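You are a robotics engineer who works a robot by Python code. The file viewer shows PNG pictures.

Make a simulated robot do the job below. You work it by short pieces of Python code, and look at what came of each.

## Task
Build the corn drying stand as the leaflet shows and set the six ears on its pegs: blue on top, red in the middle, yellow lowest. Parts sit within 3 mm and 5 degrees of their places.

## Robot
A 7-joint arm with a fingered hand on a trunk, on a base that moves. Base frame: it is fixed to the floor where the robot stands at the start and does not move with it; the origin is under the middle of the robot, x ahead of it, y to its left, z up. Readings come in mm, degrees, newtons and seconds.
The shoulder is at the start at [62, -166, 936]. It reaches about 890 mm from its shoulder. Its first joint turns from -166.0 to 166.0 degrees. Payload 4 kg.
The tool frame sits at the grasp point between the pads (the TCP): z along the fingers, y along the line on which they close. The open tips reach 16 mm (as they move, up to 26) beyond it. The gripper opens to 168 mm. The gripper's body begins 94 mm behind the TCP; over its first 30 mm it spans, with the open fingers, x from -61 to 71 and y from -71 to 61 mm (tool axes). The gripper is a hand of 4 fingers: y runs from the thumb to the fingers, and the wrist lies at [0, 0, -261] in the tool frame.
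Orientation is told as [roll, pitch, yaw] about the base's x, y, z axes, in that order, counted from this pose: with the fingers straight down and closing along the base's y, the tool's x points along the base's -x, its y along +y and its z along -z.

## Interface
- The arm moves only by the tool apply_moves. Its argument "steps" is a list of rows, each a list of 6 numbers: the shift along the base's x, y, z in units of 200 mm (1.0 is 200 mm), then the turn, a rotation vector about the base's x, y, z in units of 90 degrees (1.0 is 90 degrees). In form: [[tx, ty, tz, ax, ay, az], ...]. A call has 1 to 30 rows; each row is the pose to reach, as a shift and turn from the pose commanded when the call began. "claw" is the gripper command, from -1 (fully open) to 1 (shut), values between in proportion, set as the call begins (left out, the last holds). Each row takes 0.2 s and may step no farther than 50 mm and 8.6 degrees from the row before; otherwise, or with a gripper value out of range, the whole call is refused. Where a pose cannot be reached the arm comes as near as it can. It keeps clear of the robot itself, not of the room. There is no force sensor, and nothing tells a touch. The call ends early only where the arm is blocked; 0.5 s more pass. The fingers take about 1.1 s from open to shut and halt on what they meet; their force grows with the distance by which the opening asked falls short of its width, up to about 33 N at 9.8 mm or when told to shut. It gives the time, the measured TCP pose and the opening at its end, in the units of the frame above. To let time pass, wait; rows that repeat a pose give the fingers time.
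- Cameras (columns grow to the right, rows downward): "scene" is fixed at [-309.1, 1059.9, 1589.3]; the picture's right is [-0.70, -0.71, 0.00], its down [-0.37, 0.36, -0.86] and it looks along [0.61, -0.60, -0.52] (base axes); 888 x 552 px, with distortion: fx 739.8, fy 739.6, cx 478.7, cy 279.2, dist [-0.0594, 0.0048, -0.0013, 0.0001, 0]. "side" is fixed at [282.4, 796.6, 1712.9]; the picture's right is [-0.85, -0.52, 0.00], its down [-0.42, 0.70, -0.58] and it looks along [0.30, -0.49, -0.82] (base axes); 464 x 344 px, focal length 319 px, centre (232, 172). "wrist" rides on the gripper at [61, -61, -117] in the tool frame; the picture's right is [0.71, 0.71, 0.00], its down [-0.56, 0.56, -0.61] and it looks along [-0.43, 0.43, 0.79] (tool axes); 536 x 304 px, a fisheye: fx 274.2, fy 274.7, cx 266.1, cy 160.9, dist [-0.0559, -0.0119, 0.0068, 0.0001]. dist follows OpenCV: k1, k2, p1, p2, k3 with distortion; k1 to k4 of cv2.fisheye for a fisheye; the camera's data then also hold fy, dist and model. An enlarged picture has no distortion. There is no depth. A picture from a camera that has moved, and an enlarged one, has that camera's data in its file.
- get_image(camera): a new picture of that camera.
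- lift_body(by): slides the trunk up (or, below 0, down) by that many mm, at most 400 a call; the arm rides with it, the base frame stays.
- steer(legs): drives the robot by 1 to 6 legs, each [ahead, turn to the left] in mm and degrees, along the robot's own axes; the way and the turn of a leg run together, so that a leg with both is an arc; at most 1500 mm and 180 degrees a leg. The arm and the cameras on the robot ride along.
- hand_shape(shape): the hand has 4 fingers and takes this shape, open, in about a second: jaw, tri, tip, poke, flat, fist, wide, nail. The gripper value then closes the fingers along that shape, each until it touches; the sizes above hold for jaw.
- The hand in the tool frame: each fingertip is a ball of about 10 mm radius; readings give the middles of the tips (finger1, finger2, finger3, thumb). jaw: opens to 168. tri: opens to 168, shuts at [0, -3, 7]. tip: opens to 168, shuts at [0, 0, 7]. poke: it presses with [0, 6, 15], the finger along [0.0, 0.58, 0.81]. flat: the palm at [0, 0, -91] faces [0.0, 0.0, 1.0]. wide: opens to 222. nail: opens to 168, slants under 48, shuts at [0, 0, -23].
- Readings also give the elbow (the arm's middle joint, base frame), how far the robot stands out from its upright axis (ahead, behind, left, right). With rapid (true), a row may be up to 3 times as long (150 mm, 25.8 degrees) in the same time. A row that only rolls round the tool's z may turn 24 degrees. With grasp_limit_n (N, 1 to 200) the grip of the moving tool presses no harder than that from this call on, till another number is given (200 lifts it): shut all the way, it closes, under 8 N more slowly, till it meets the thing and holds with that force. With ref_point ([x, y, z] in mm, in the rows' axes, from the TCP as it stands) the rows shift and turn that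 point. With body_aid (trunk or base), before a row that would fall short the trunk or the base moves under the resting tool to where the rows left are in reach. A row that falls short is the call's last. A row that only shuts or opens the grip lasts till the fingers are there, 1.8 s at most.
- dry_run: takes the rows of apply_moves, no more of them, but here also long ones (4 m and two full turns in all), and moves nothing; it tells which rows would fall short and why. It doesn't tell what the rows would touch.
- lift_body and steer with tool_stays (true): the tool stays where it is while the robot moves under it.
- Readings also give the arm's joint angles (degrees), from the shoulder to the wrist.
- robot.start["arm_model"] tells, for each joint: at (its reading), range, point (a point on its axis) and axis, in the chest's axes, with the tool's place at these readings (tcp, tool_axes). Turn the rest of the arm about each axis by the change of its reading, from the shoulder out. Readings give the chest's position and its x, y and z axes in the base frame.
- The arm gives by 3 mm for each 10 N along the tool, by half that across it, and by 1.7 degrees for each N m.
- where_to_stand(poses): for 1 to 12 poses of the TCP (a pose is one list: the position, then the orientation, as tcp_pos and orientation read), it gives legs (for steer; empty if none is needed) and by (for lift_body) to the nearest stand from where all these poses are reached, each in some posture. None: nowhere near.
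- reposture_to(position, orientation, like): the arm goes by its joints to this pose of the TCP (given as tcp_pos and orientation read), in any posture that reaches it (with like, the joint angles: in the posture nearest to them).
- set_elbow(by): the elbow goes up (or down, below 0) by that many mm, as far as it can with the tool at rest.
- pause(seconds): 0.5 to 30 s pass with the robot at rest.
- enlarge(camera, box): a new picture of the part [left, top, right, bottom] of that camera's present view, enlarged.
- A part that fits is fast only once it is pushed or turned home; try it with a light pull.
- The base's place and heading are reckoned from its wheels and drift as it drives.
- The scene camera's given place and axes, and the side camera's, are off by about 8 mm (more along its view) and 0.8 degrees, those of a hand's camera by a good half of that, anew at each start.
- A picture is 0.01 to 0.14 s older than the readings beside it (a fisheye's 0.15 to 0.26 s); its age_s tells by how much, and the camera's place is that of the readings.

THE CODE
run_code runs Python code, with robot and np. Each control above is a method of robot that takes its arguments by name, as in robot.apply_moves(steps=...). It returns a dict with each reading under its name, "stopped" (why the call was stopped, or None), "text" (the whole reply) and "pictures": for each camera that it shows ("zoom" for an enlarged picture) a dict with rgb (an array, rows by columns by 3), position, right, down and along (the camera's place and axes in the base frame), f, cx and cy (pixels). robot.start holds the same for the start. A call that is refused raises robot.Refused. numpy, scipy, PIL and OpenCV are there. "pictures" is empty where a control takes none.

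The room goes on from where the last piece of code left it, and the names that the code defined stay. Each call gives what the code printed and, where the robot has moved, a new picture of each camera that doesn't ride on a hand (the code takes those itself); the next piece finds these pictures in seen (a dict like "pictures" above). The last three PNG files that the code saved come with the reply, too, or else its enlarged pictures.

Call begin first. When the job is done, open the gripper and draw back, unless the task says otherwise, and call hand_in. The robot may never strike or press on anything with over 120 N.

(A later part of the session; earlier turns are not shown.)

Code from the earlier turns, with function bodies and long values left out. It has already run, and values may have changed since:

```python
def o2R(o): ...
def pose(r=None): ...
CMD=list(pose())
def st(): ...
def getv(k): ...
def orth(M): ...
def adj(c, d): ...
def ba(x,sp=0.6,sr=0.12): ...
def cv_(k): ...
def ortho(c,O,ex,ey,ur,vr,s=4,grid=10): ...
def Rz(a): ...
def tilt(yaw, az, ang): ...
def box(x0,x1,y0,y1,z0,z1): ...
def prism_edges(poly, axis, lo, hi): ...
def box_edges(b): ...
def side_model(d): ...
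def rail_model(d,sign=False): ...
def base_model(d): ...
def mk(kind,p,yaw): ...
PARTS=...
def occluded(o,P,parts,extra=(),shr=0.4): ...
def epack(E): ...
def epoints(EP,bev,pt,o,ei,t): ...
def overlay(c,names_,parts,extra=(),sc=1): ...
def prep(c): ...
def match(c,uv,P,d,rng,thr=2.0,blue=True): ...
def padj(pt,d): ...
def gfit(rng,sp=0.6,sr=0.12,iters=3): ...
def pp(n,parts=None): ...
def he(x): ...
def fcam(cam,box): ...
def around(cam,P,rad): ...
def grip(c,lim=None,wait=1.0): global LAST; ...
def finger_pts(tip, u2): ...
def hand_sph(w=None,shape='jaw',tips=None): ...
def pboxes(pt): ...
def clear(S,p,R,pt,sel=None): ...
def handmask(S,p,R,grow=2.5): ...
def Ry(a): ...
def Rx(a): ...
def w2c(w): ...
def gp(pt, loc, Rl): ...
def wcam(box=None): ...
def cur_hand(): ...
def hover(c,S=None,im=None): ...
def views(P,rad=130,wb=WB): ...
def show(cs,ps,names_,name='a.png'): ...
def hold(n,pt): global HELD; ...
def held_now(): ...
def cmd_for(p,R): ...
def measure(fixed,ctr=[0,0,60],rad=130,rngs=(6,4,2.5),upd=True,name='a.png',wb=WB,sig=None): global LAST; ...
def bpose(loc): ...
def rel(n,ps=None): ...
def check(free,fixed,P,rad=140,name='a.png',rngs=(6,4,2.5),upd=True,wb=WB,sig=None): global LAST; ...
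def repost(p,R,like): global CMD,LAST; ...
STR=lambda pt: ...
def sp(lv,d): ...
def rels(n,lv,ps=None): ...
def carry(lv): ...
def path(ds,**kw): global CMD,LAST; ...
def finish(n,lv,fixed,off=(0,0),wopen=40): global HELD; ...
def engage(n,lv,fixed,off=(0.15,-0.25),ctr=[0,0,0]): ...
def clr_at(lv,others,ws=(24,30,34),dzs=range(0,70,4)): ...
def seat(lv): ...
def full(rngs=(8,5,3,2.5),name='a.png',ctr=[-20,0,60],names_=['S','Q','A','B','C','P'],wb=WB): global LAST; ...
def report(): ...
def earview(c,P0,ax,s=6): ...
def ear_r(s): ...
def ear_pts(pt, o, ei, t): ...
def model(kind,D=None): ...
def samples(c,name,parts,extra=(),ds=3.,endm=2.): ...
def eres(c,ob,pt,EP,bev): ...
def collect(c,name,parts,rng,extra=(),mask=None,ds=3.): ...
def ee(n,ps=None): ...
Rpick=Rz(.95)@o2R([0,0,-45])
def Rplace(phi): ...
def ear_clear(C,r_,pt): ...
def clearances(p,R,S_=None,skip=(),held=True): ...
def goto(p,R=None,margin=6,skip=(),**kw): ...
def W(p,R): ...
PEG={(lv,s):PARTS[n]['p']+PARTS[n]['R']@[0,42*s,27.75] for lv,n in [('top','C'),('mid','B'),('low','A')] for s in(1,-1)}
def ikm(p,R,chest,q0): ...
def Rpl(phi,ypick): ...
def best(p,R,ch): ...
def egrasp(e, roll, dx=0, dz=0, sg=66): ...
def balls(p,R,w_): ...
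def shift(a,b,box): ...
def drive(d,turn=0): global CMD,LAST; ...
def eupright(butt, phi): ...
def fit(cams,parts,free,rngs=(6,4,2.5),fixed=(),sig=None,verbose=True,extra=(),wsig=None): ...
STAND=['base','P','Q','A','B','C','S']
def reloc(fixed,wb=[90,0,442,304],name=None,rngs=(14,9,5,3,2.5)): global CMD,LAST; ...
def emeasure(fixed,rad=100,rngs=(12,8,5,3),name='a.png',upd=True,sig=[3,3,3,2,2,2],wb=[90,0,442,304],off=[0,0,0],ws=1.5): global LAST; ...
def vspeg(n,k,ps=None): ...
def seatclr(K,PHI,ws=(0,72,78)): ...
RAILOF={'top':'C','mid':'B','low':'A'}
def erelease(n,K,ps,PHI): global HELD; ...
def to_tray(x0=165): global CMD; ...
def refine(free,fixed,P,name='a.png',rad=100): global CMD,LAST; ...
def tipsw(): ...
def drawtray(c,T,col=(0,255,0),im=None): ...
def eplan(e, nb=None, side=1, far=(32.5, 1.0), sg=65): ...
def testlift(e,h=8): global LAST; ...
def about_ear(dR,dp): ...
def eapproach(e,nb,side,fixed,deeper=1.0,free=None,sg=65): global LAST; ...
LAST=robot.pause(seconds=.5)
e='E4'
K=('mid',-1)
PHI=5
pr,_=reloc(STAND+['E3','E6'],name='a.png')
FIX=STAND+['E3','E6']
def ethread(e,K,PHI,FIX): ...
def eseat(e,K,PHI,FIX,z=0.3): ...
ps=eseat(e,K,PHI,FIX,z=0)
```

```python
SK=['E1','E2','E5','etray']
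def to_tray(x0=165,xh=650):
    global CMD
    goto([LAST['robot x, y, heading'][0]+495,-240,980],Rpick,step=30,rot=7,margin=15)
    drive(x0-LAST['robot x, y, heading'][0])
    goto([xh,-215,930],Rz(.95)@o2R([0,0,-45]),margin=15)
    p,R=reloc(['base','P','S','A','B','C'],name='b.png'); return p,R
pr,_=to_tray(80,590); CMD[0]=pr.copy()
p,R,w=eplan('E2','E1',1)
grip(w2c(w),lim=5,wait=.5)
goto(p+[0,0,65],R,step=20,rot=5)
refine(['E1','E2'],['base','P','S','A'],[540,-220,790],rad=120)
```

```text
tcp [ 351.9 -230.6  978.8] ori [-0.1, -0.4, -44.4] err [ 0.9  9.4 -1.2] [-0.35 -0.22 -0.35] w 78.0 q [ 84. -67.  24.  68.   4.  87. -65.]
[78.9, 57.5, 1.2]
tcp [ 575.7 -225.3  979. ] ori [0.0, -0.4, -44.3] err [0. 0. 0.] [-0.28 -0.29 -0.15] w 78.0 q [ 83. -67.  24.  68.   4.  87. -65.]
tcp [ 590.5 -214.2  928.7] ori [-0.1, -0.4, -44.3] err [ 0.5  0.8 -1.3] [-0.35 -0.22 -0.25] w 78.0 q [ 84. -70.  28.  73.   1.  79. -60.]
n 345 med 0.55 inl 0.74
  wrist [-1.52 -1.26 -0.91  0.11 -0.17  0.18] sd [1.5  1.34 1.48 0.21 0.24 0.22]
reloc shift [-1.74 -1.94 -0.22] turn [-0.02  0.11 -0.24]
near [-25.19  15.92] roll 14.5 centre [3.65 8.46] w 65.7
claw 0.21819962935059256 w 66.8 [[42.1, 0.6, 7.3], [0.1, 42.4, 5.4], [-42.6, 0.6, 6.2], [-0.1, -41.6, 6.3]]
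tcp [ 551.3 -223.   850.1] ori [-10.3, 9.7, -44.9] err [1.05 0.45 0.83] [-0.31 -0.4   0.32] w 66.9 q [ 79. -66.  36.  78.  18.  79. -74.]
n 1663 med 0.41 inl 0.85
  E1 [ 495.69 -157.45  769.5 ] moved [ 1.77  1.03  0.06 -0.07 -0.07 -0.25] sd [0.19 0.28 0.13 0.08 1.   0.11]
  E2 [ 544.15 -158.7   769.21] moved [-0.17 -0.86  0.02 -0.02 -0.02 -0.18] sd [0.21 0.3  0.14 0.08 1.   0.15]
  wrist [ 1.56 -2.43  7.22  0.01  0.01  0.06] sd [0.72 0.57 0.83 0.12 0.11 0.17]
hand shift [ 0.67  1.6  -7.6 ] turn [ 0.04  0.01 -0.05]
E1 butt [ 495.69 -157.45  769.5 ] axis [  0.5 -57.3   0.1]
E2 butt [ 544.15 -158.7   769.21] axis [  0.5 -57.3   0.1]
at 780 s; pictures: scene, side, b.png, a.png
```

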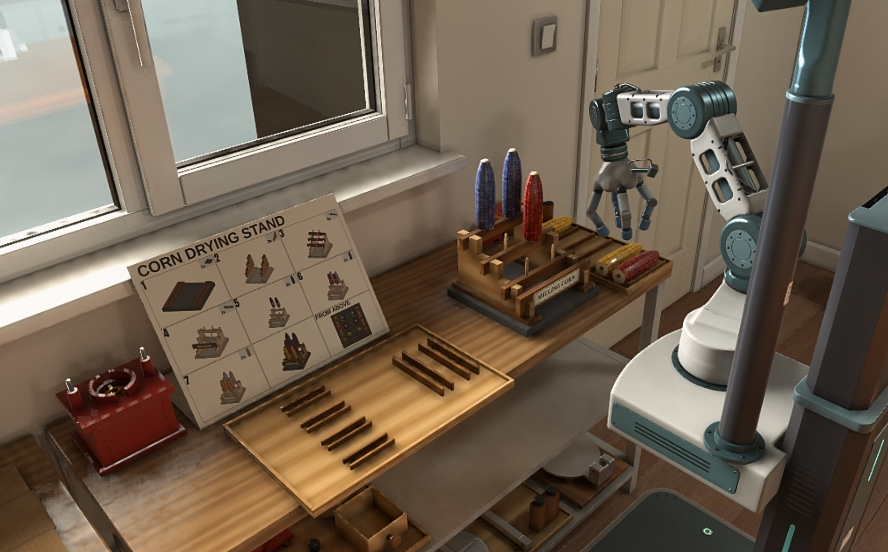

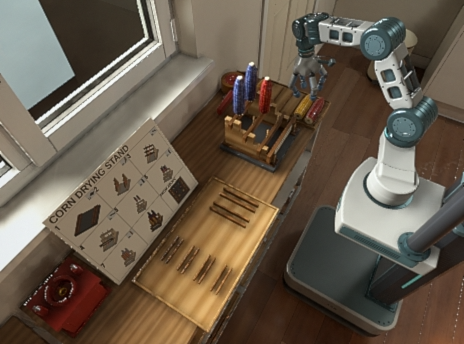

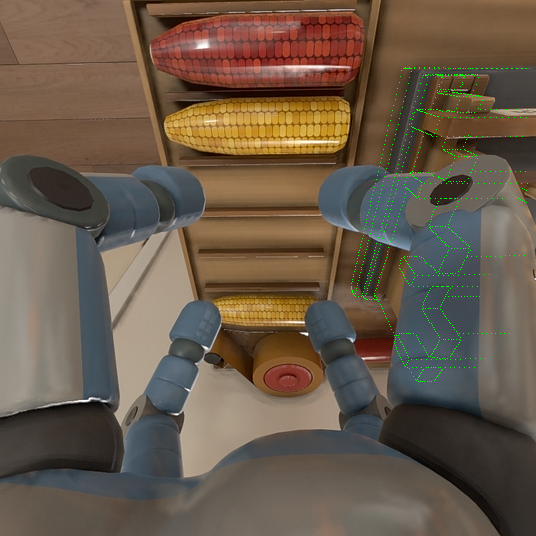

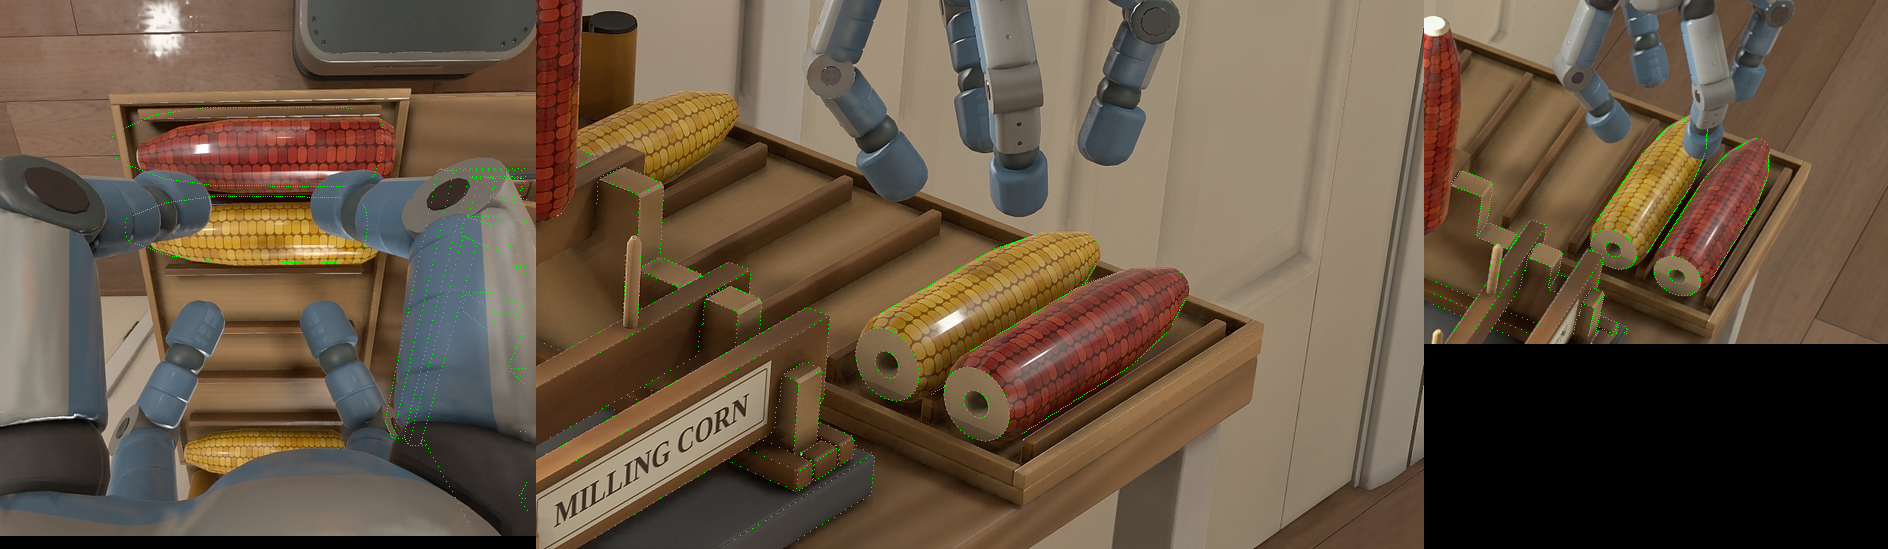

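```python
def drive(d,turn=0):
    global LAST,CMD
    p0,R0_=pose(); h0=LAST['robot x, y, heading'][2]; off=p0-CMD[0]
    LAST=robot.steer(legs=[[float(d),float(turn)]]); 
    if LAST['stopped']: print('STOPPED',LAST['text'])
    h1=LAST['robot x, y, heading'][2]; CMD=[pose()[0]-off,Rz(h1-h0)@CMD[1]]; print(LAST['robot x, y, heading']); st()
CMD[0]=pose()[0]-[3,10,0]
refine(['E1','E2'],['base','P','S','A'],[540,-220,790],rad=120)
refine(['E1','E2'],['base','P','S','A'],[540,-220,790],rad=120); st()
```

```text
n 1677 med 0.38 inl 0.90
  E1 [ 495.62 -157.36  769.54] moved [-0.06  0.09  0.03 -0.03 -0.02  0.14] sd [0.19 0.28 0.13 0.08 1.   0.12]
  E2 [ 544.01 -158.6   769.22] moved [-0.15  0.09  0.01 -0.   -0.    0.17] sd [0.21 0.29 0.14 0.08 1.   0.14]
  wrist [ 0.4  -2.31  1.11  0.02 -0.03  0.27] sd [0.64 0.47 0.61 0.12 0.12 0.17]
hand shift [-1.73  0.34 -1.98] turn [ 0.08  0.03 -0.26]
E1 butt [ 495.62 -157.36  769.54] axis [  0.6 -57.3   0.2]
E2 butt [ 544.01 -158.6   769.22] axis [  0.7 -57.3   0.1]
n 1672 med 0.37 inl 0.90
  E1 [ 495.59 -157.3   769.55] moved [-0.04  0.05  0.02 -0.01 -0.01  0.  ] sd [0.19 0.28 0.13 0.08 1.   0.12]
  E2 [ 543.97 -158.56  769.23] moved [-0.03  0.04  0.02 -0.01 -0.01 -0.01] sd [0.21 0.29 0.14 0.08 1.   0.14]
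  wrist [ 0.22 -0.21  0.41  0.   -0.03  0.26] sd [0.63 0.47 0.59 0.12 0.12 0.17]
hand shift [-0.04  0.17 -0.46] turn [ 0.08  0.   -0.25]
E1 butt [ 495.59 -157.3   769.55] axis [  0.6 -57.3   0.2]
E2 butt [ 543.97 -158.56  769.23] axis [  0.7 -57.3   0.1]
tcp [ 551.6 -222.8  850.3] ori [-10.3, 9.7, -45.1] err [4.77 9.49 2.45] [-0.31 -0.4   0.12] w 66.9 q [ 79. -66.  36.  78.  18.  79. -74.]
at 781 s; pictures: scene, side, a.png
```

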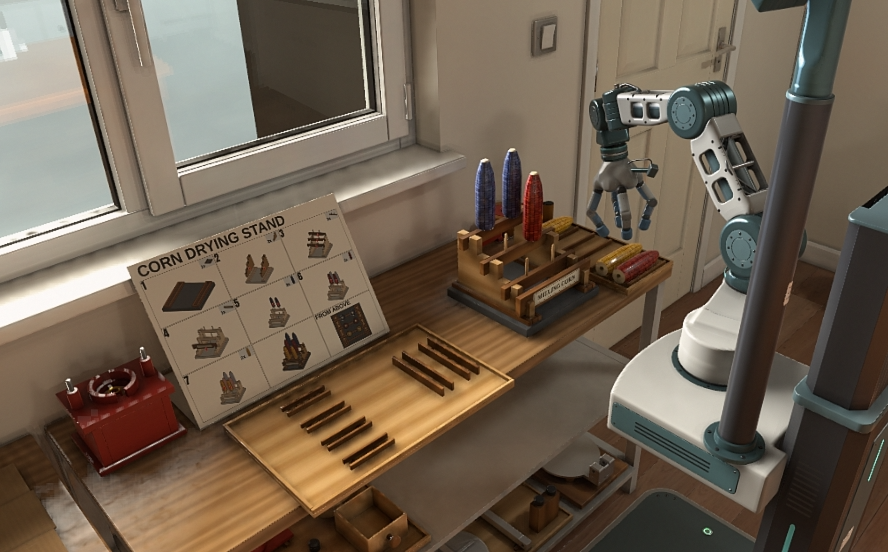

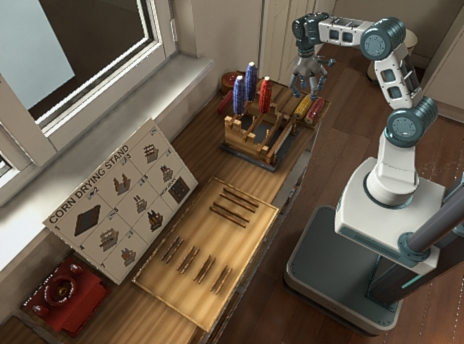

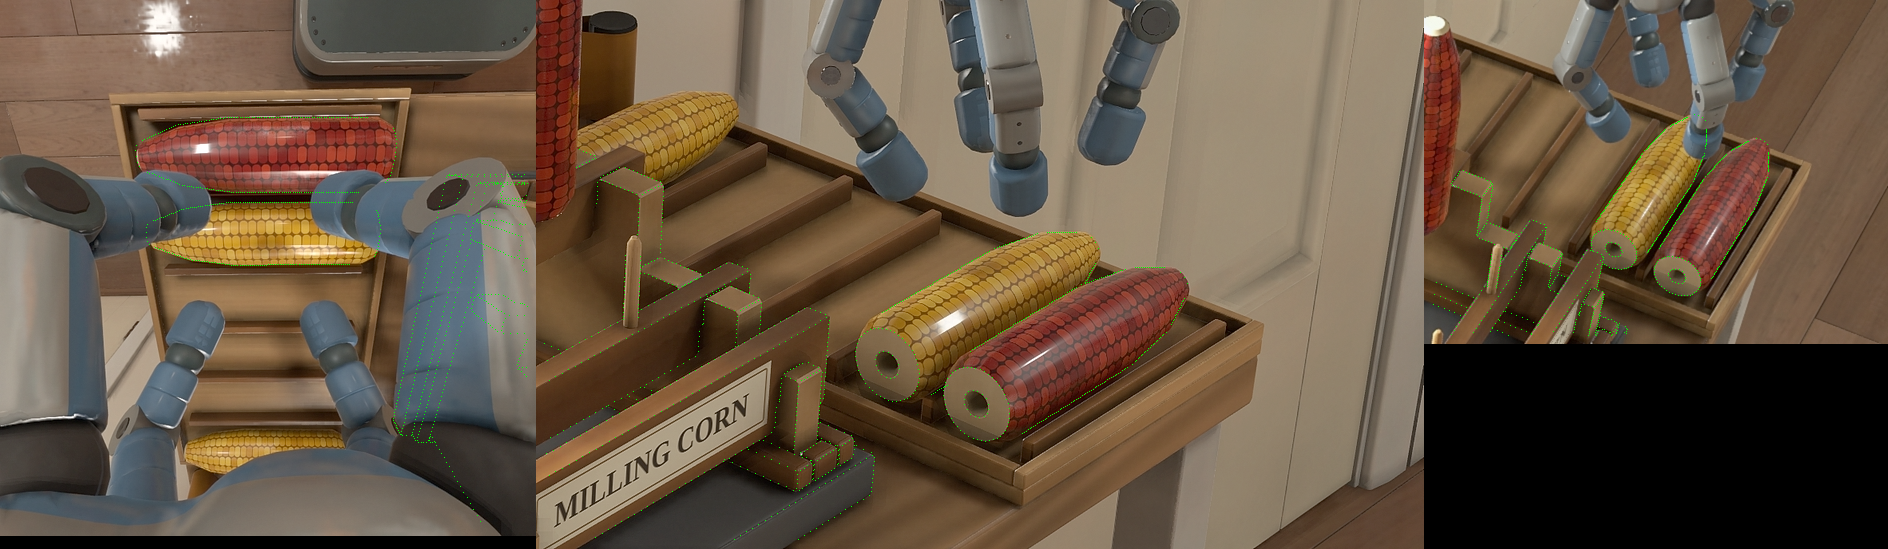

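```python
eapproach('E2','E1',1,['base','P','S','A'],deeper=0.7)
grip(1,lim=5,wait=1); grip(1,lim=7,wait=.5); print(tipsw())
goto(CMD[0]+[0,0,3],step=1.5,skip=SK,quiet=True)
goto(CMD[0]+[7,0,0],step=1.5,skip=SK,quiet=True)
goto(CMD[0]+[0,0,-3],step=1.5,skip=SK,quiet=True)
grip(w2c(74),lim=5,wait=1.2); print(tipsw())
assert min(np.hypot(*t[:2]) for t in LAST['fingertips'])>42
goto(CMD[0]+[2,0,15],step=4,skip=SK,quiet=True); goto(CMD[0]+[0,0,40],step=15,skip=SK,quiet=True)
PARTS['E2']['p']=PARTS['E2']['p']+[7,0,0]
p,R,w=eplan('E1','E2',-1,sg=67)
goto(p+[0,0,55],R,step=15,rot=5)
refine(['E1','E2'],['base','P','S','A'],[530,-220,790],rad=110,name='b.png')
```

```text
near [-24.23  17.35] roll 16.1 centre [4.14 9.18] w 64.9
n 1335 med 0.39 inl 0.88
  E2 [ 543.89 -158.45  769.25] moved [-0.08  0.11  0.02  0.01  0.01  0.1 ] sd [0.19 0.28 0.14 0.09 1.   0.17]
  E1 [ 495.46 -157.19  769.57] moved [-0.12  0.12  0.01 -0.   -0.01 -0.04] sd [0.17 0.26 0.13 0.07 1.   0.1 ]
  wrist [-0.94  0.52 -1.9   0.   -0.05  0.28] sd [0.54 0.36 0.39 0.12 0.11 0.15]
hand shift [-0.25 -1.02  1.95] turn [ 0.07  0.   -0.28]
E2 butt [ 543.89 -158.45  769.25] axis [  0.8 -57.3   0.1]
E1 butt [ 495.46 -157.19  769.57] axis [  0.6 -57.3   0.2]
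near [-24.32  17.22] roll 15.9 centre [4.09 9.11] w 65.0
tcp [ 557.1 -212.5  790.3] ori [-12.2, 10.7, -45.3] err [ 6.61 11.56  6.04] [-0.89  0.21  0.2 ] w 66.5 q [ 79. -68.  43.  78.  14.  74. -69.]
[[ 520.01 -193.59  785.08]
 [ 577.51 -192.95  770.64]
 [ 578.71 -252.69  769.7 ]
 [ 519.66 -253.49  785.93]]
claw 1 w 55.7 [[38.0, -0.5, 7.1], [-0.1, 35.4, 5.6], [-36.5, 0.4, 6.0], [0.4, -36.7, 7.6]]
claw 1 w 56.1 [[36.2, 0.1, 5.0], [-0.1, 35.4, 5.6], [-34.8, 0.4, 5.6], [0.1, -36.7, 5.9]]
[[ 524.37 -198.05  786.25]
 [ 572.9  -198.11  771.77]
 [ 573.36 -247.39  771.83]
 [ 524.35 -249.61  785.52]]
claw 0.11904761904761907 w 75.9 [[46.9, -0.2, 7.6], [0.5, 46.2, 6.1], [-47.0, -0.4, 6.5], [0.0, -47.8, 5.9]]
[[ 523.08 -190.81  785.88]
 [ 586.59 -189.95  769.31]
 [ 587.99 -256.48  768.75]
 [ 523.97 -257.63  787.65]]
near [-27.82  10.68] roll -9.1 centre [2.34 5.84] w 67.8
tcp [ 498.1 -212.9  838.1] ori [6.5, -6.7, -44.8] err [ 5.48 12.01  0.85] [-0.17 -0.21 -0.01] w 75.9 q [109. -90.  20. 104.  -4.  47. -60.]
n 1565 med 0.41 inl 0.83
  E1 [ 494.79 -156.14  769.5 ] moved [-0.67  1.05 -0.06  0.01  0.01 -0.04] sd [0.18 0.28 0.14 0.08 1.   0.11]
  E2 [ 551.91 -157.83  769.16] moved [ 1.02  0.62 -0.09 -0.01 -0.01 -0.93] sd [0.19 0.27 0.13 0.08 1.   0.13]
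  wrist [ 2.27  1.27  4.7  -0.   -0.    0.06] sd [0.67 0.49 0.63 0.11 0.11 0.17]
hand shift [ 4.3   2.32 -2.24] turn [ 0.04  0.   -0.04]
E1 butt [ 494.79 -156.14  769.5 ] axis [  0.5 -57.3   0.2]
E2 butt [ 551.91 -157.83  769.16] axis [ -0.2 -57.3   0.1]
at 798 s; pictures: scene, side, a.png, b.png
```

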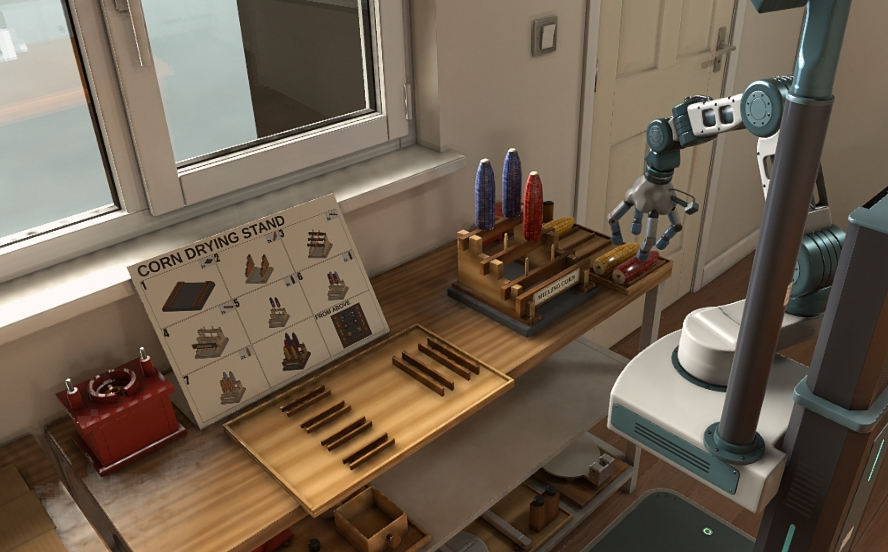

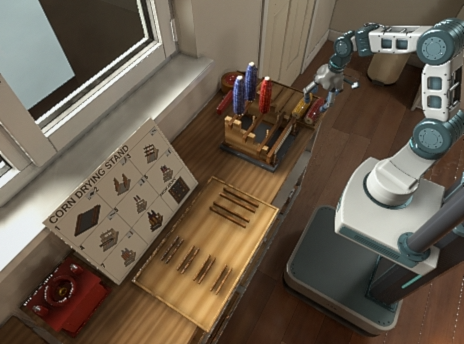

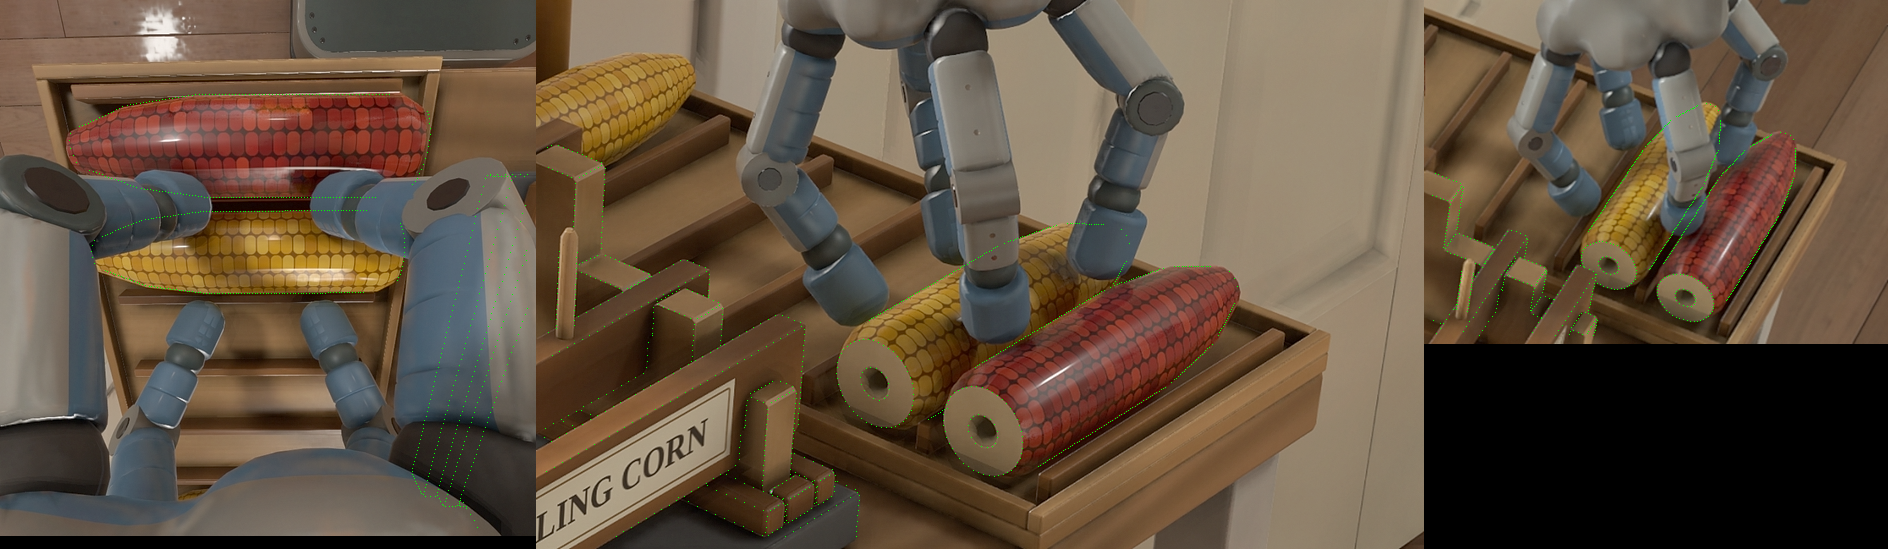

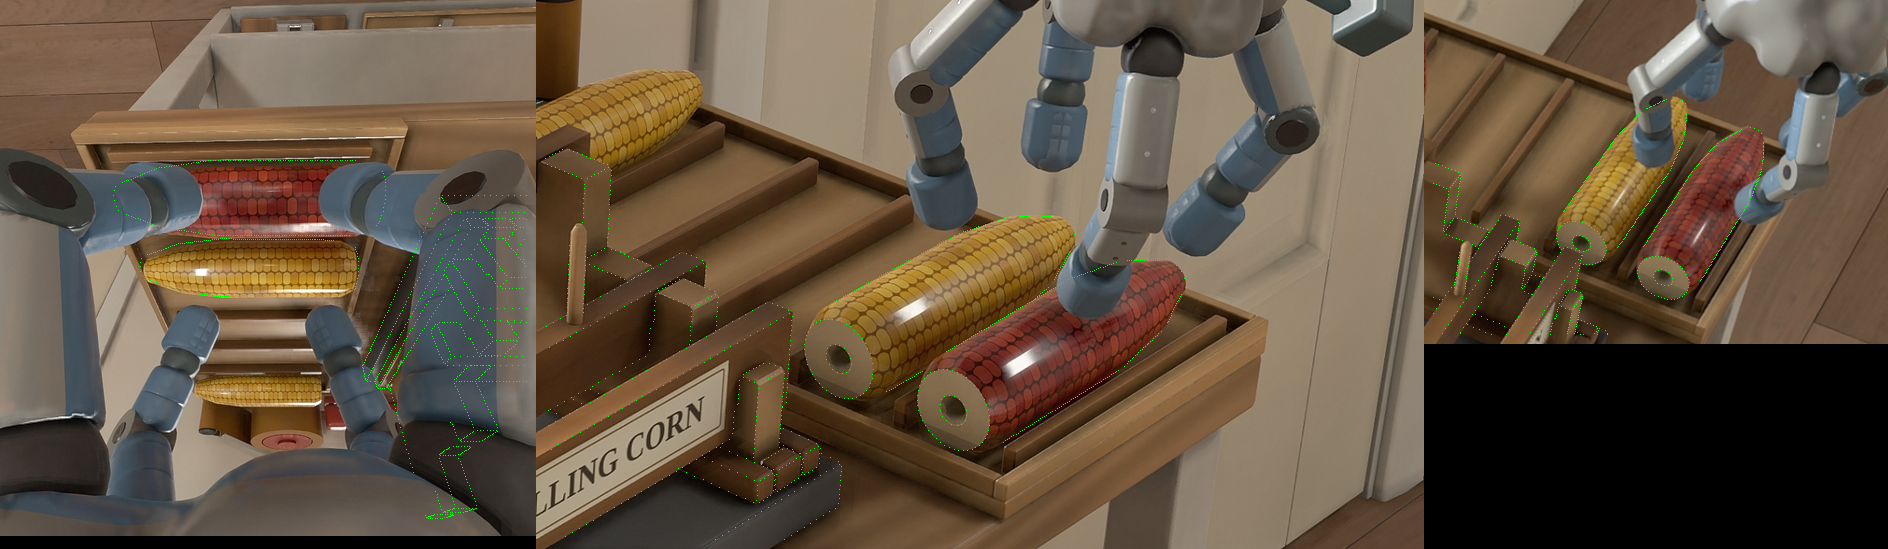

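```python
CMD[0]=pose()[0]-[4,10.5,.5]
p,R,w=eplan('E1','E2',-1,sg=67)
grip(w2c(w),lim=5,wait=.8)
goto(p+[0,0,15],R,step=10,skip=SK)
refine(['E1','E2'],['base','P','S','A','E5'],[510,-220,790],rad=100); st()
```

```text
near [-28.16   9.74] roll -8.2 centre [2.17 5.37] w 68.1
claw 0.1895729989042675 w 68.8 [[42.5, -0.2, 7.5], [-0.3, 43.8, 5.8], [-43.1, -0.7, 5.7], [0.2, -43.9, 6.8]]
tcp [ 496.1 -213.1  796. ] ori [6.0, -6.0, -44.8] err [ 3.92 10.75 -0.73] [-0.02 -0.28 -0.03] w 68.8 q [108. -90.  25. 106.  -3.  41. -60.]
n 1232 med 0.40 inl 0.84
  E1 [ 494.7  -156.04  769.45] moved [-0.09  0.1  -0.06 -0.01 -0.01  0.12] sd [0.18 0.28 0.13 0.09 1.   0.13]
  E2 [ 551.74 -157.56  769.12] moved [-0.17  0.27 -0.04  0.02 -0.    0.18] sd [0.19 0.28 0.13 0.09 1.   0.15]
  wrist [ 0.55 -0.45 -0.97  0.05 -0.    0.23] sd [0.59 0.34 0.61 0.09 0.12 0.15]
hand shift [-1.12  0.55  0.24] turn [ 0.17  0.05 -0.16]
E1 butt [ 494.7  -156.04  769.45] axis [  0.7 -57.3   0.2]
E2 butt [ 551.74 -157.56  769.12] axis [  0.  -57.3   0.1]
tcp [ 497.3 -213.7  796.9] ori [6.1, -6.1, -44.8] err [ 6.24  9.6  -0.07] [-0.02 -0.42 -0.02] w 68.8 q [108. -90.  25. 106.  -3.  41. -60.]
at 802 s; pictures: scene, side, a.png
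```

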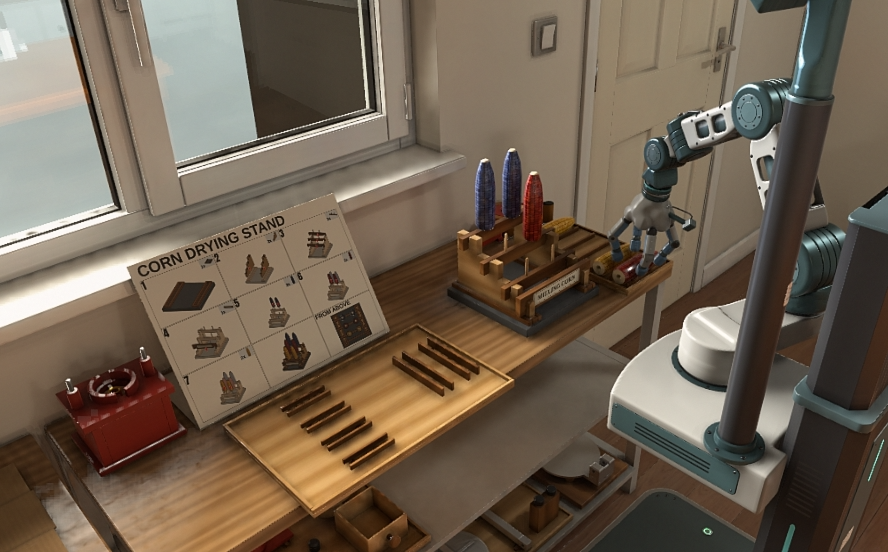

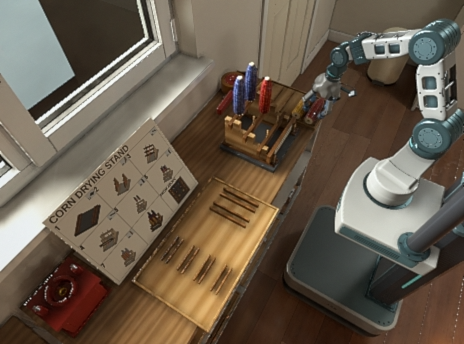

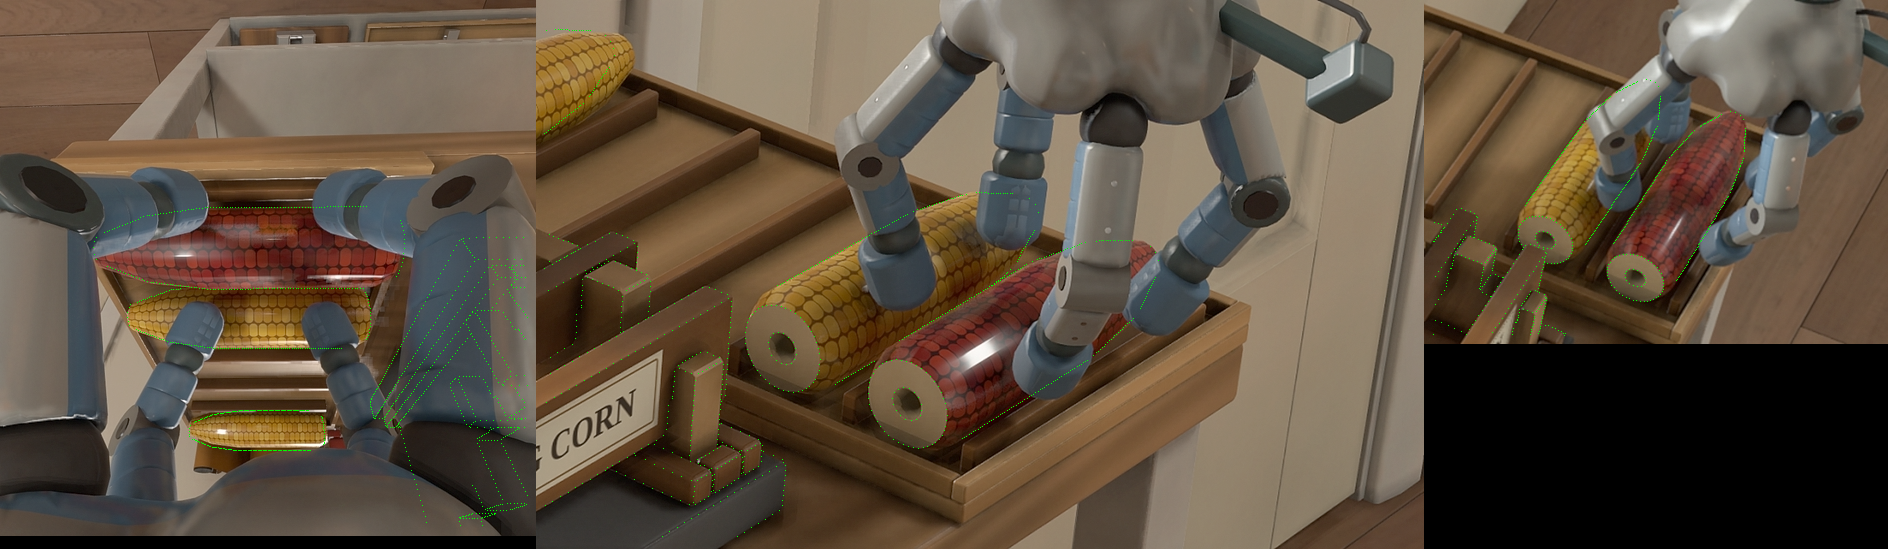

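```python
p,R,w=eplan('E1','E2',-1,sg=67)
goto(p+[0,0,5],R,step=3,skip=SK)
goto(p+[0,0,-1],R,step=1.5,skip=SK)
LAST=robot.pause(seconds=.5); st(); print(tipsw())
grip(1,lim=5,wait=1); grip(1,lim=10,wait=.5); print(tipsw())
testlift('E1')
```

```text
near [-28.15   9.77] roll -8.2 centre [2.17 5.39] w 68.1
tcp [ 497.  -213.   785.5] ori [6.1, -6.1, -44.8] err [ 4.77 10.76 -1.2 ] [-0.02 -0.39 -0.14] w 68.8 q [108. -89.  26. 106.  -3.  39. -60.]
tcp [ 496.3 -213.8  781.2] ori [6.1, -6.1, -44.8] err [4.07 9.96 0.5 ] [-0.02 -0.39 -0.14] w 69.1 q [108. -89.  27. 107.  -3.  38. -60.]
tcp [ 496.3 -213.7  781.3] ori [6.1, -6.2, -44.7] err [ 4.07 10.06  0.6 ] [-0.09 -0.46 -0.04] w 68.7 q [108. -89.  27. 107.  -3.  38. -60.]
[[ 463.23 -193.5   768.74]
 [ 523.32 -192.51  778.04]
 [ 524.22 -253.46  779.69]
 [ 462.85 -254.32  769.29]]
claw 1 w 63.0 [[40.4, -0.5, 7.2], [-0.7, 39.3, 6.1], [-40.6, -0.3, 5.5], [0.1, -38.8, 5.0]]
claw 1 w 61.3 [[39.6, 0.2, 7.2], [-0.3, 37.7, 6.1], [-39.2, 0.1, 6.1], [0.0, -36.9, 4.7]]
[[ 465.51 -195.24  769.37]
 [ 519.54 -196.3   778.3 ]
 [ 521.08 -250.38  778.43]
 [ 467.54 -249.45  772.1 ]]
tcp [ 497.9 -214.6  787.3] ori [6.1, -6.2, -44.8] err [ 5.67  9.16 -1.4 ] [-0.09 -0.46 -0.14] w 61.0 q [108. -89.  26. 106.  -3.  40. -60.]
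((0.8504940985987446, -0.8122089278762274), 0.4986512853913469) ((0.12349632389302201, 0.07925003849857148), 0.679517685999105)
61.0 [[38.2, 0.1, 6.8], [-0.1, 36.3, 4.4], [-39.2, 0.1, 6.1], [0.0, -36.9, 4.7]]
at 811 s; pictures: scene, side, b.png
```

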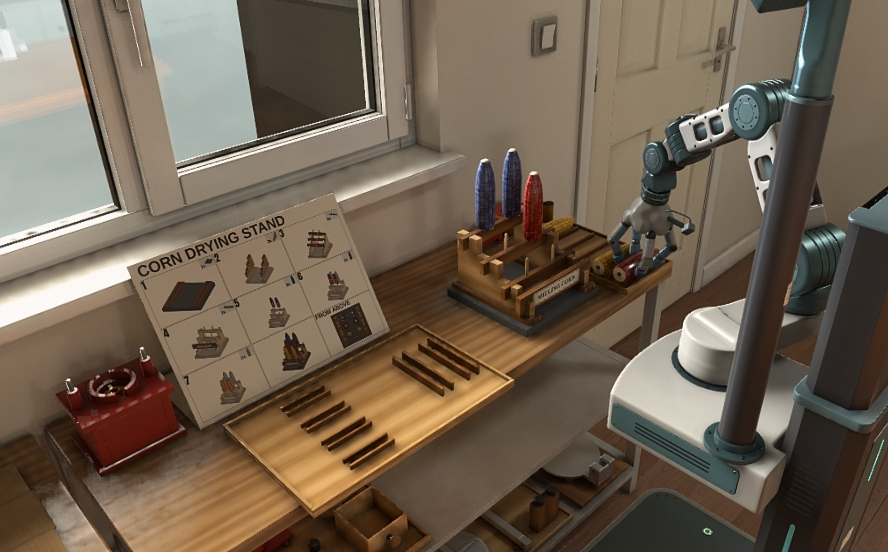

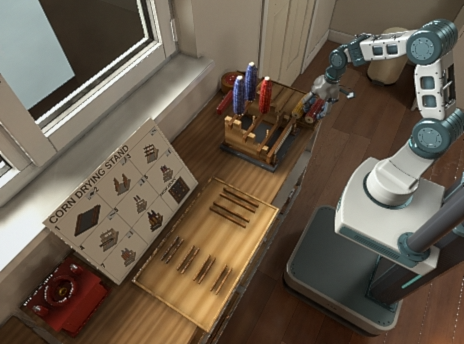

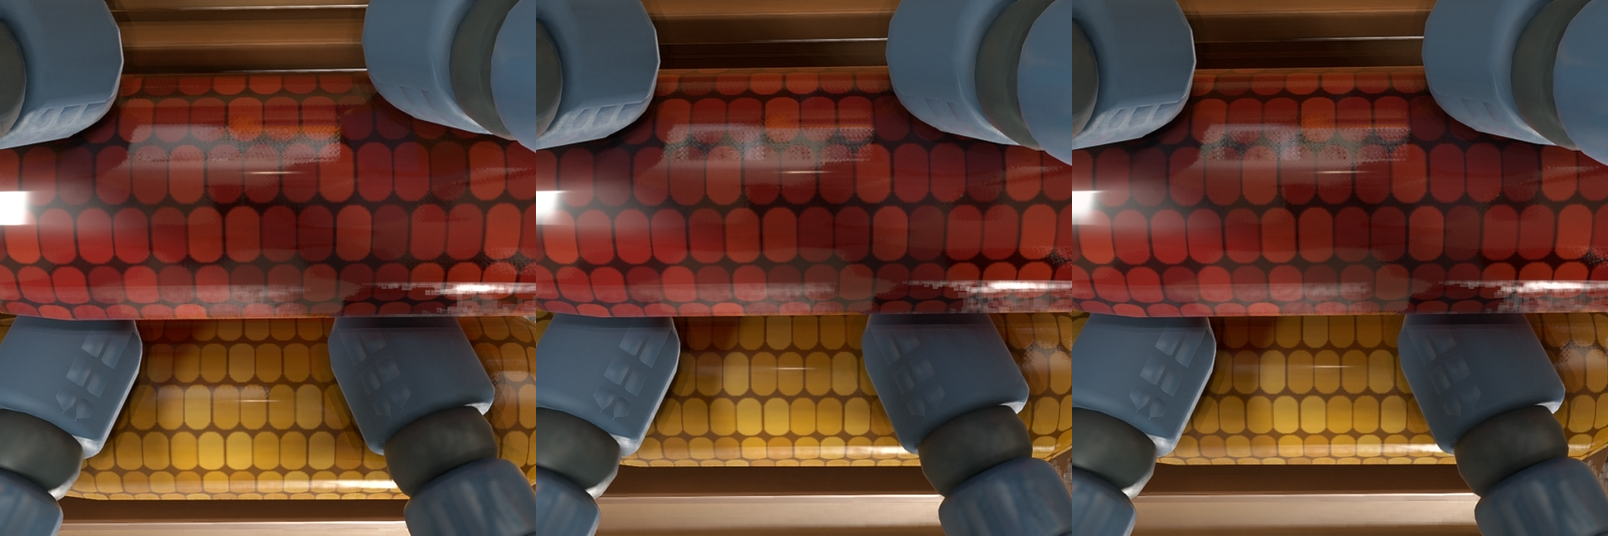

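```python
e='E1'; K=('mid',1); PHI=5
goto(CMD[0]+[0,0,32],step=8,skip=SK,margin=0,quiet=True)
goto([520,-228,880],Rpick,step=15,rot=4,margin=5,quiet=True)
goto([570,-240,960],Rpick,step=20,margin=10)
ps,cs=emeasure(['C','B','E4','E6'],name='b.png')
drive(-145-LAST['robot x, y, heading'][0])
goto(*eupright([520,-10,945],PHI),step=30,rot=7,margin=15)
goto(*eupright([540,50,940],PHI),step=25,rot=7,margin=15)
FIX=STAND+['E3','E6','E4']
pr,_=reloc(FIX,name='a.png'); print(pr-CMD[0])
```

```text
tcp [ 575.6 -230.1  958.8] ori [-0.1, -0.4, -43.9] err [ 5.6  9.9 -1.2] [-0.35 -0.22  0.15] w 60.6 q [ 86. -69.  26.  70.   3.  84. -64.]
n 286 med 0.27 inl 0.92
  E1 [ 568.02 -174.05  947.25] moved [-2.51 -1.76 -1.16  0.1   0.   -0.2 ] sd [0.51 0.88 0.6  0.24 2.   0.26]
  wrist [ 0.69 -0.62  1.62  0.02  0.04  0.12] sd [1.22 0.56 1.05 0.19 0.19 0.18]
in hand: s at TCP 65.3 axis point [ 0.87 -0.89 12.44] tips [38.2, 36.3, 38.0, 37.3]
[-145.2, 47.1, 1.5]
tcp [ 352.3 -235.1  959.5] ori [-0.2, -0.5, -43.8] err [ 5.5 10.  -1.6] [-0.49 -0.22 -0.05] w 59.9 q [ 86. -69.  26.  70.   3.  84. -64.]
tcp [ 512.5    0.3 1009.7] ori [-90.3, -44.7, 95.3] err [ 5.15 10.83 -0.81] [-0.1  -0.31  0.09] w 59.7 q [  87. -108.   26.  119.   28.  -51. -112.]
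tcp [ 532.5   58.5 1003.2] ori [-90.1, -45.0, 95.1] err [ 5.15  9.03 -2.31] [ 0.19 -0.14  0.03] w 59.4 q [  84. -114.   32.  110.   39.  -45. -105.]
n 458 med 0.50 inl 0.71
  wrist [ 0.3  -4.66 -0.24  0.34 -0.07 -0.02] sd [1.   0.62 0.46 0.14 0.17 0.15]
reloc shift [ 3.56 -4.17 -0.11] turn [ 0.03 -0.07 -0.34]
[ 3.56 -4.17 -0.11]
at 823 s; pictures: scene, side, b.png, a.png
```

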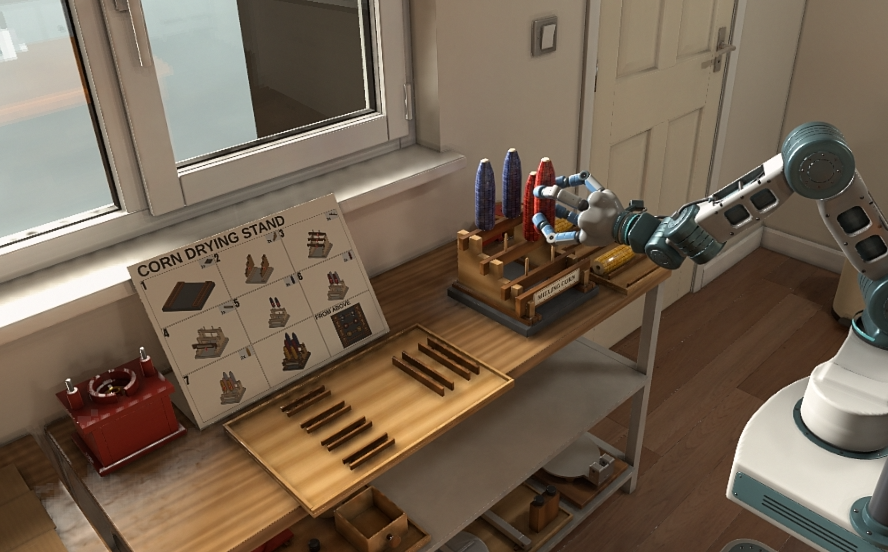

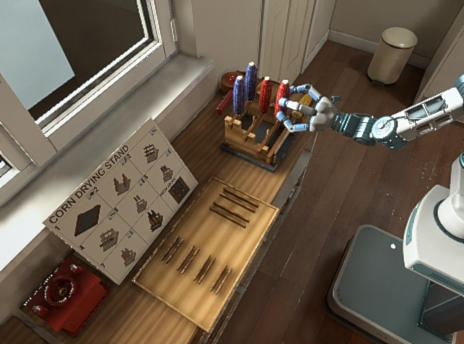

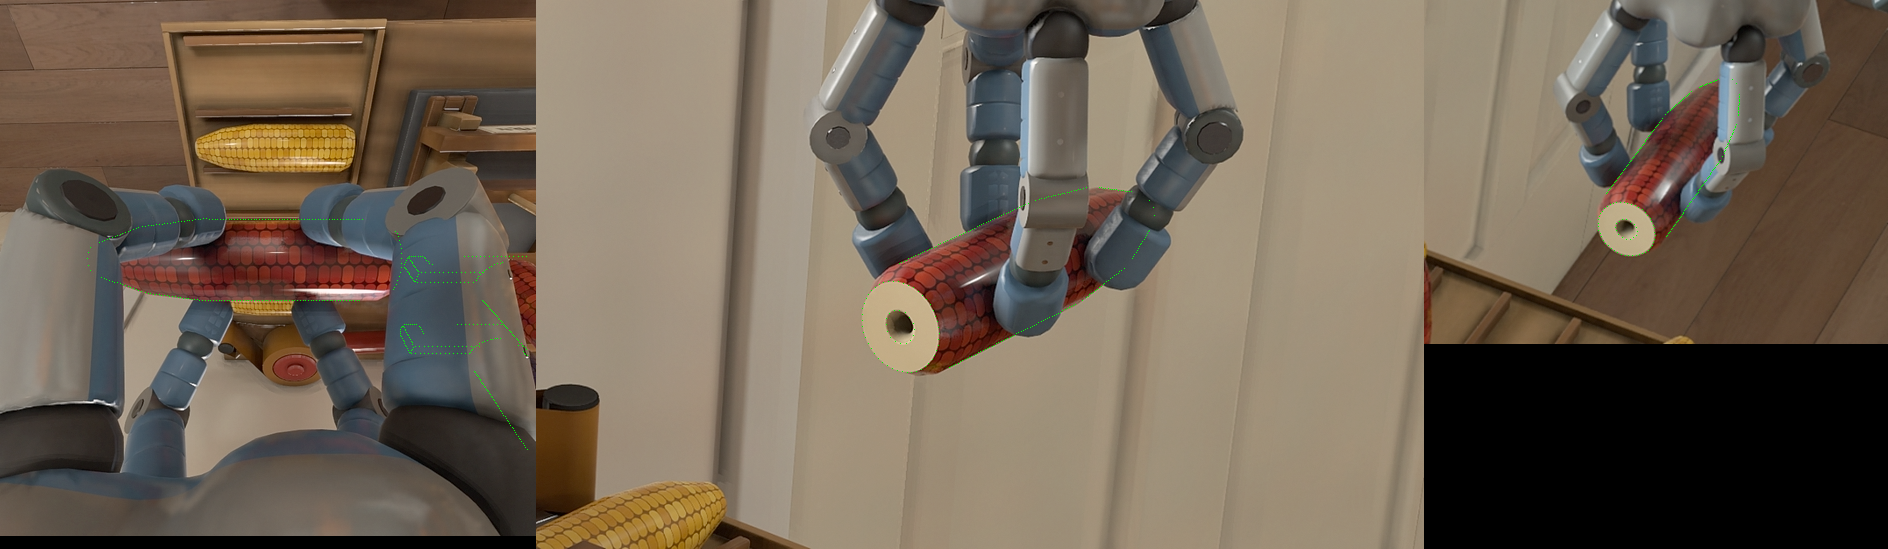

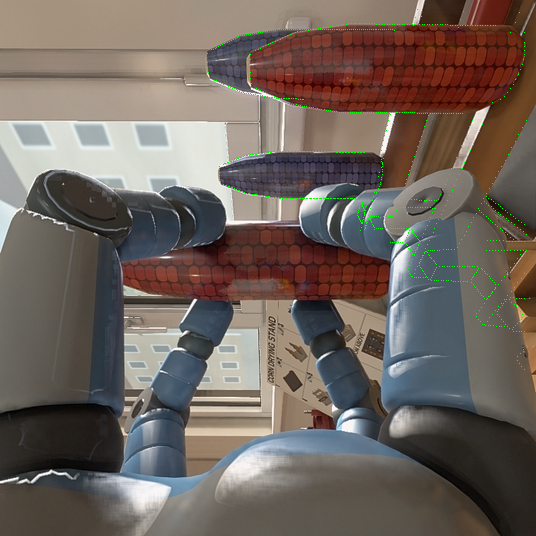

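```python
CMD[0]=CMD[0]+(pr-CMD[0])*0.9
goto(*eupright(PEG[K]+[-30,0,70],PHI),step=20,margin=10,quiet=True)
goto(*eupright(PEG[K]+[-3,0,54],PHI),step=8,margin=8)
ps,cs=emeasure(FIX,rad=115,off=[0,0,-15]); vspeg(e,K); seatclr(K,PHI)
```

```text
tcp [623.9  73.6 981. ] ori [-90.1, -45.0, 95.2] err [ 2.2  13.74 -1.17] [ 0.19 -0.14  0.13] w 59.4 q [  70.  -95.   42.   95.   31.  -42. -113.]
n 1919 med 0.40 inl 0.80
  E1 [636.89  60.54 914.83] moved [ 2.53  0.15 -1.83 -1.09  0.21 -0.  ] sd [0.29 0.34 0.32 0.22 0.19 2.  ]
  wrist [ 0.94 -0.56  1.58  0.33 -0.03  0.16] sd [0.51 0.38 0.37 0.13 0.13 0.13]
in hand: s at TCP 67.1 axis point [ 0.09 -0.01 15.33] tips [38.2, 36.3, 38.0, 35.6]
E1 vs peg [-0.47  0.15 52.17] lean [0.21 1.09]
0 {'Q': 21.7, 'A': 20.5, 'B': 14.4, 'E4': 21.9}
72 {'Q': 17.8, 'A': 16.8, 'B': 19.1, 'E4': 17.9}
78 {'Q': 16.5, 'A': 15.5, 'B': 18.9, 'E4': 16.2}
at 826 s; pictures: scene, side, a.png
```

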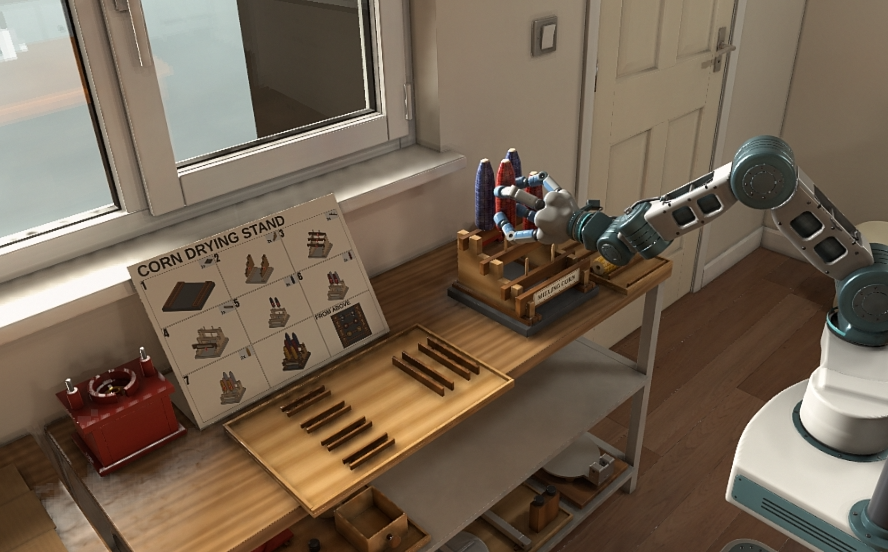

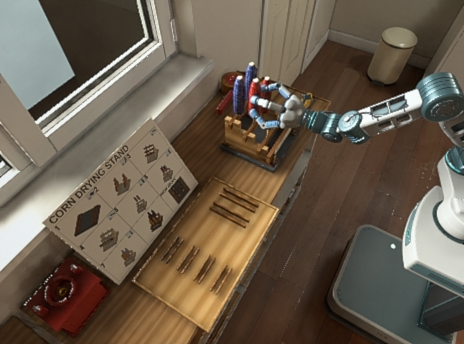

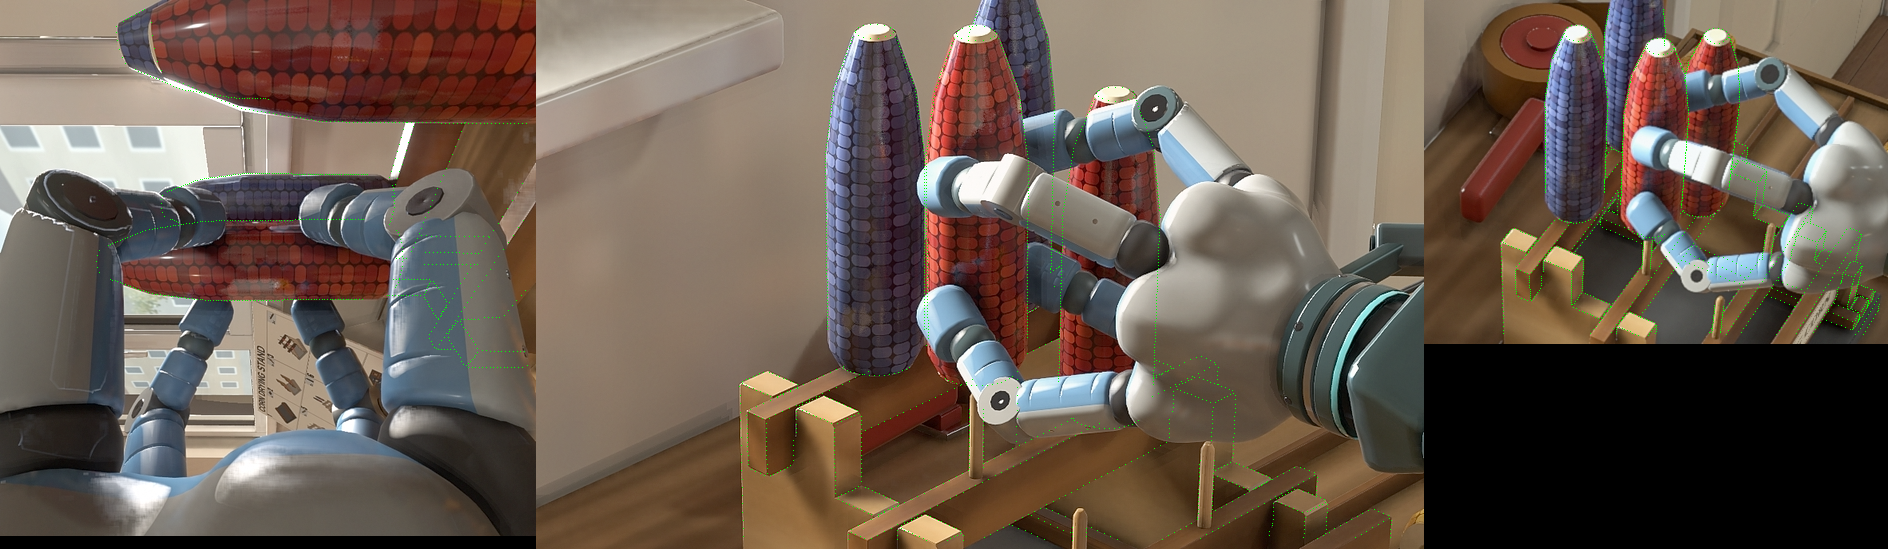

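```python
d=ethread(e,K,PHI,FIX)
```

```text
n 1968 med 0.41 inl 0.82
  E1 [637.34  60.31 908.18] moved [-0.02 -0.08  0.52  0.02 -0.25 -0.  ] sd [0.29 0.33 0.33 0.22 0.18 2.  ]
  wrist [ 0.22 -0.46  1.31  0.32 -0.07  0.07] sd [0.52 0.34 0.33 0.13 0.13 0.13]
in hand: s at TCP 66.6 axis point [ 0.09 -0.11 15.02] tips [38.2, 36.3, 38.0, 35.6]
E1 vs peg [-0.02 -0.08 45.52] lean [-0.25 -0.02]
tcp [623.6  72.3 950.9] ori [-90.4, -46.2, 95.4] err [ 1.37 13.76 -2.58] [ 0.33 -0.28  0.11] w 60.8 q [  70.  -96.   46.   94.   33.  -46. -109.]
n 1938 med 0.41 inl 0.83
  E1 [638.01  60.41 886.13] moved [ 0.65  0.01 -0.53  0.36 -0.18 -0.  ] sd [0.29 0.33 0.3  0.21 0.18 2.  ]
  wrist [ 1.28 -0.72  1.69  0.52 -0.14  0.37] sd [0.56 0.35 0.32 0.14 0.14 0.13]
in hand: s at TCP 67.2 axis point [ 0.36 -0.47 15.42] tips [38.2, 37.6, 38.0, 36.2]
E1 vs peg [ 0.65  0.01 23.47] lean [-0.18 -0.36]
at 831 s; pictures: scene, side, a.png
```

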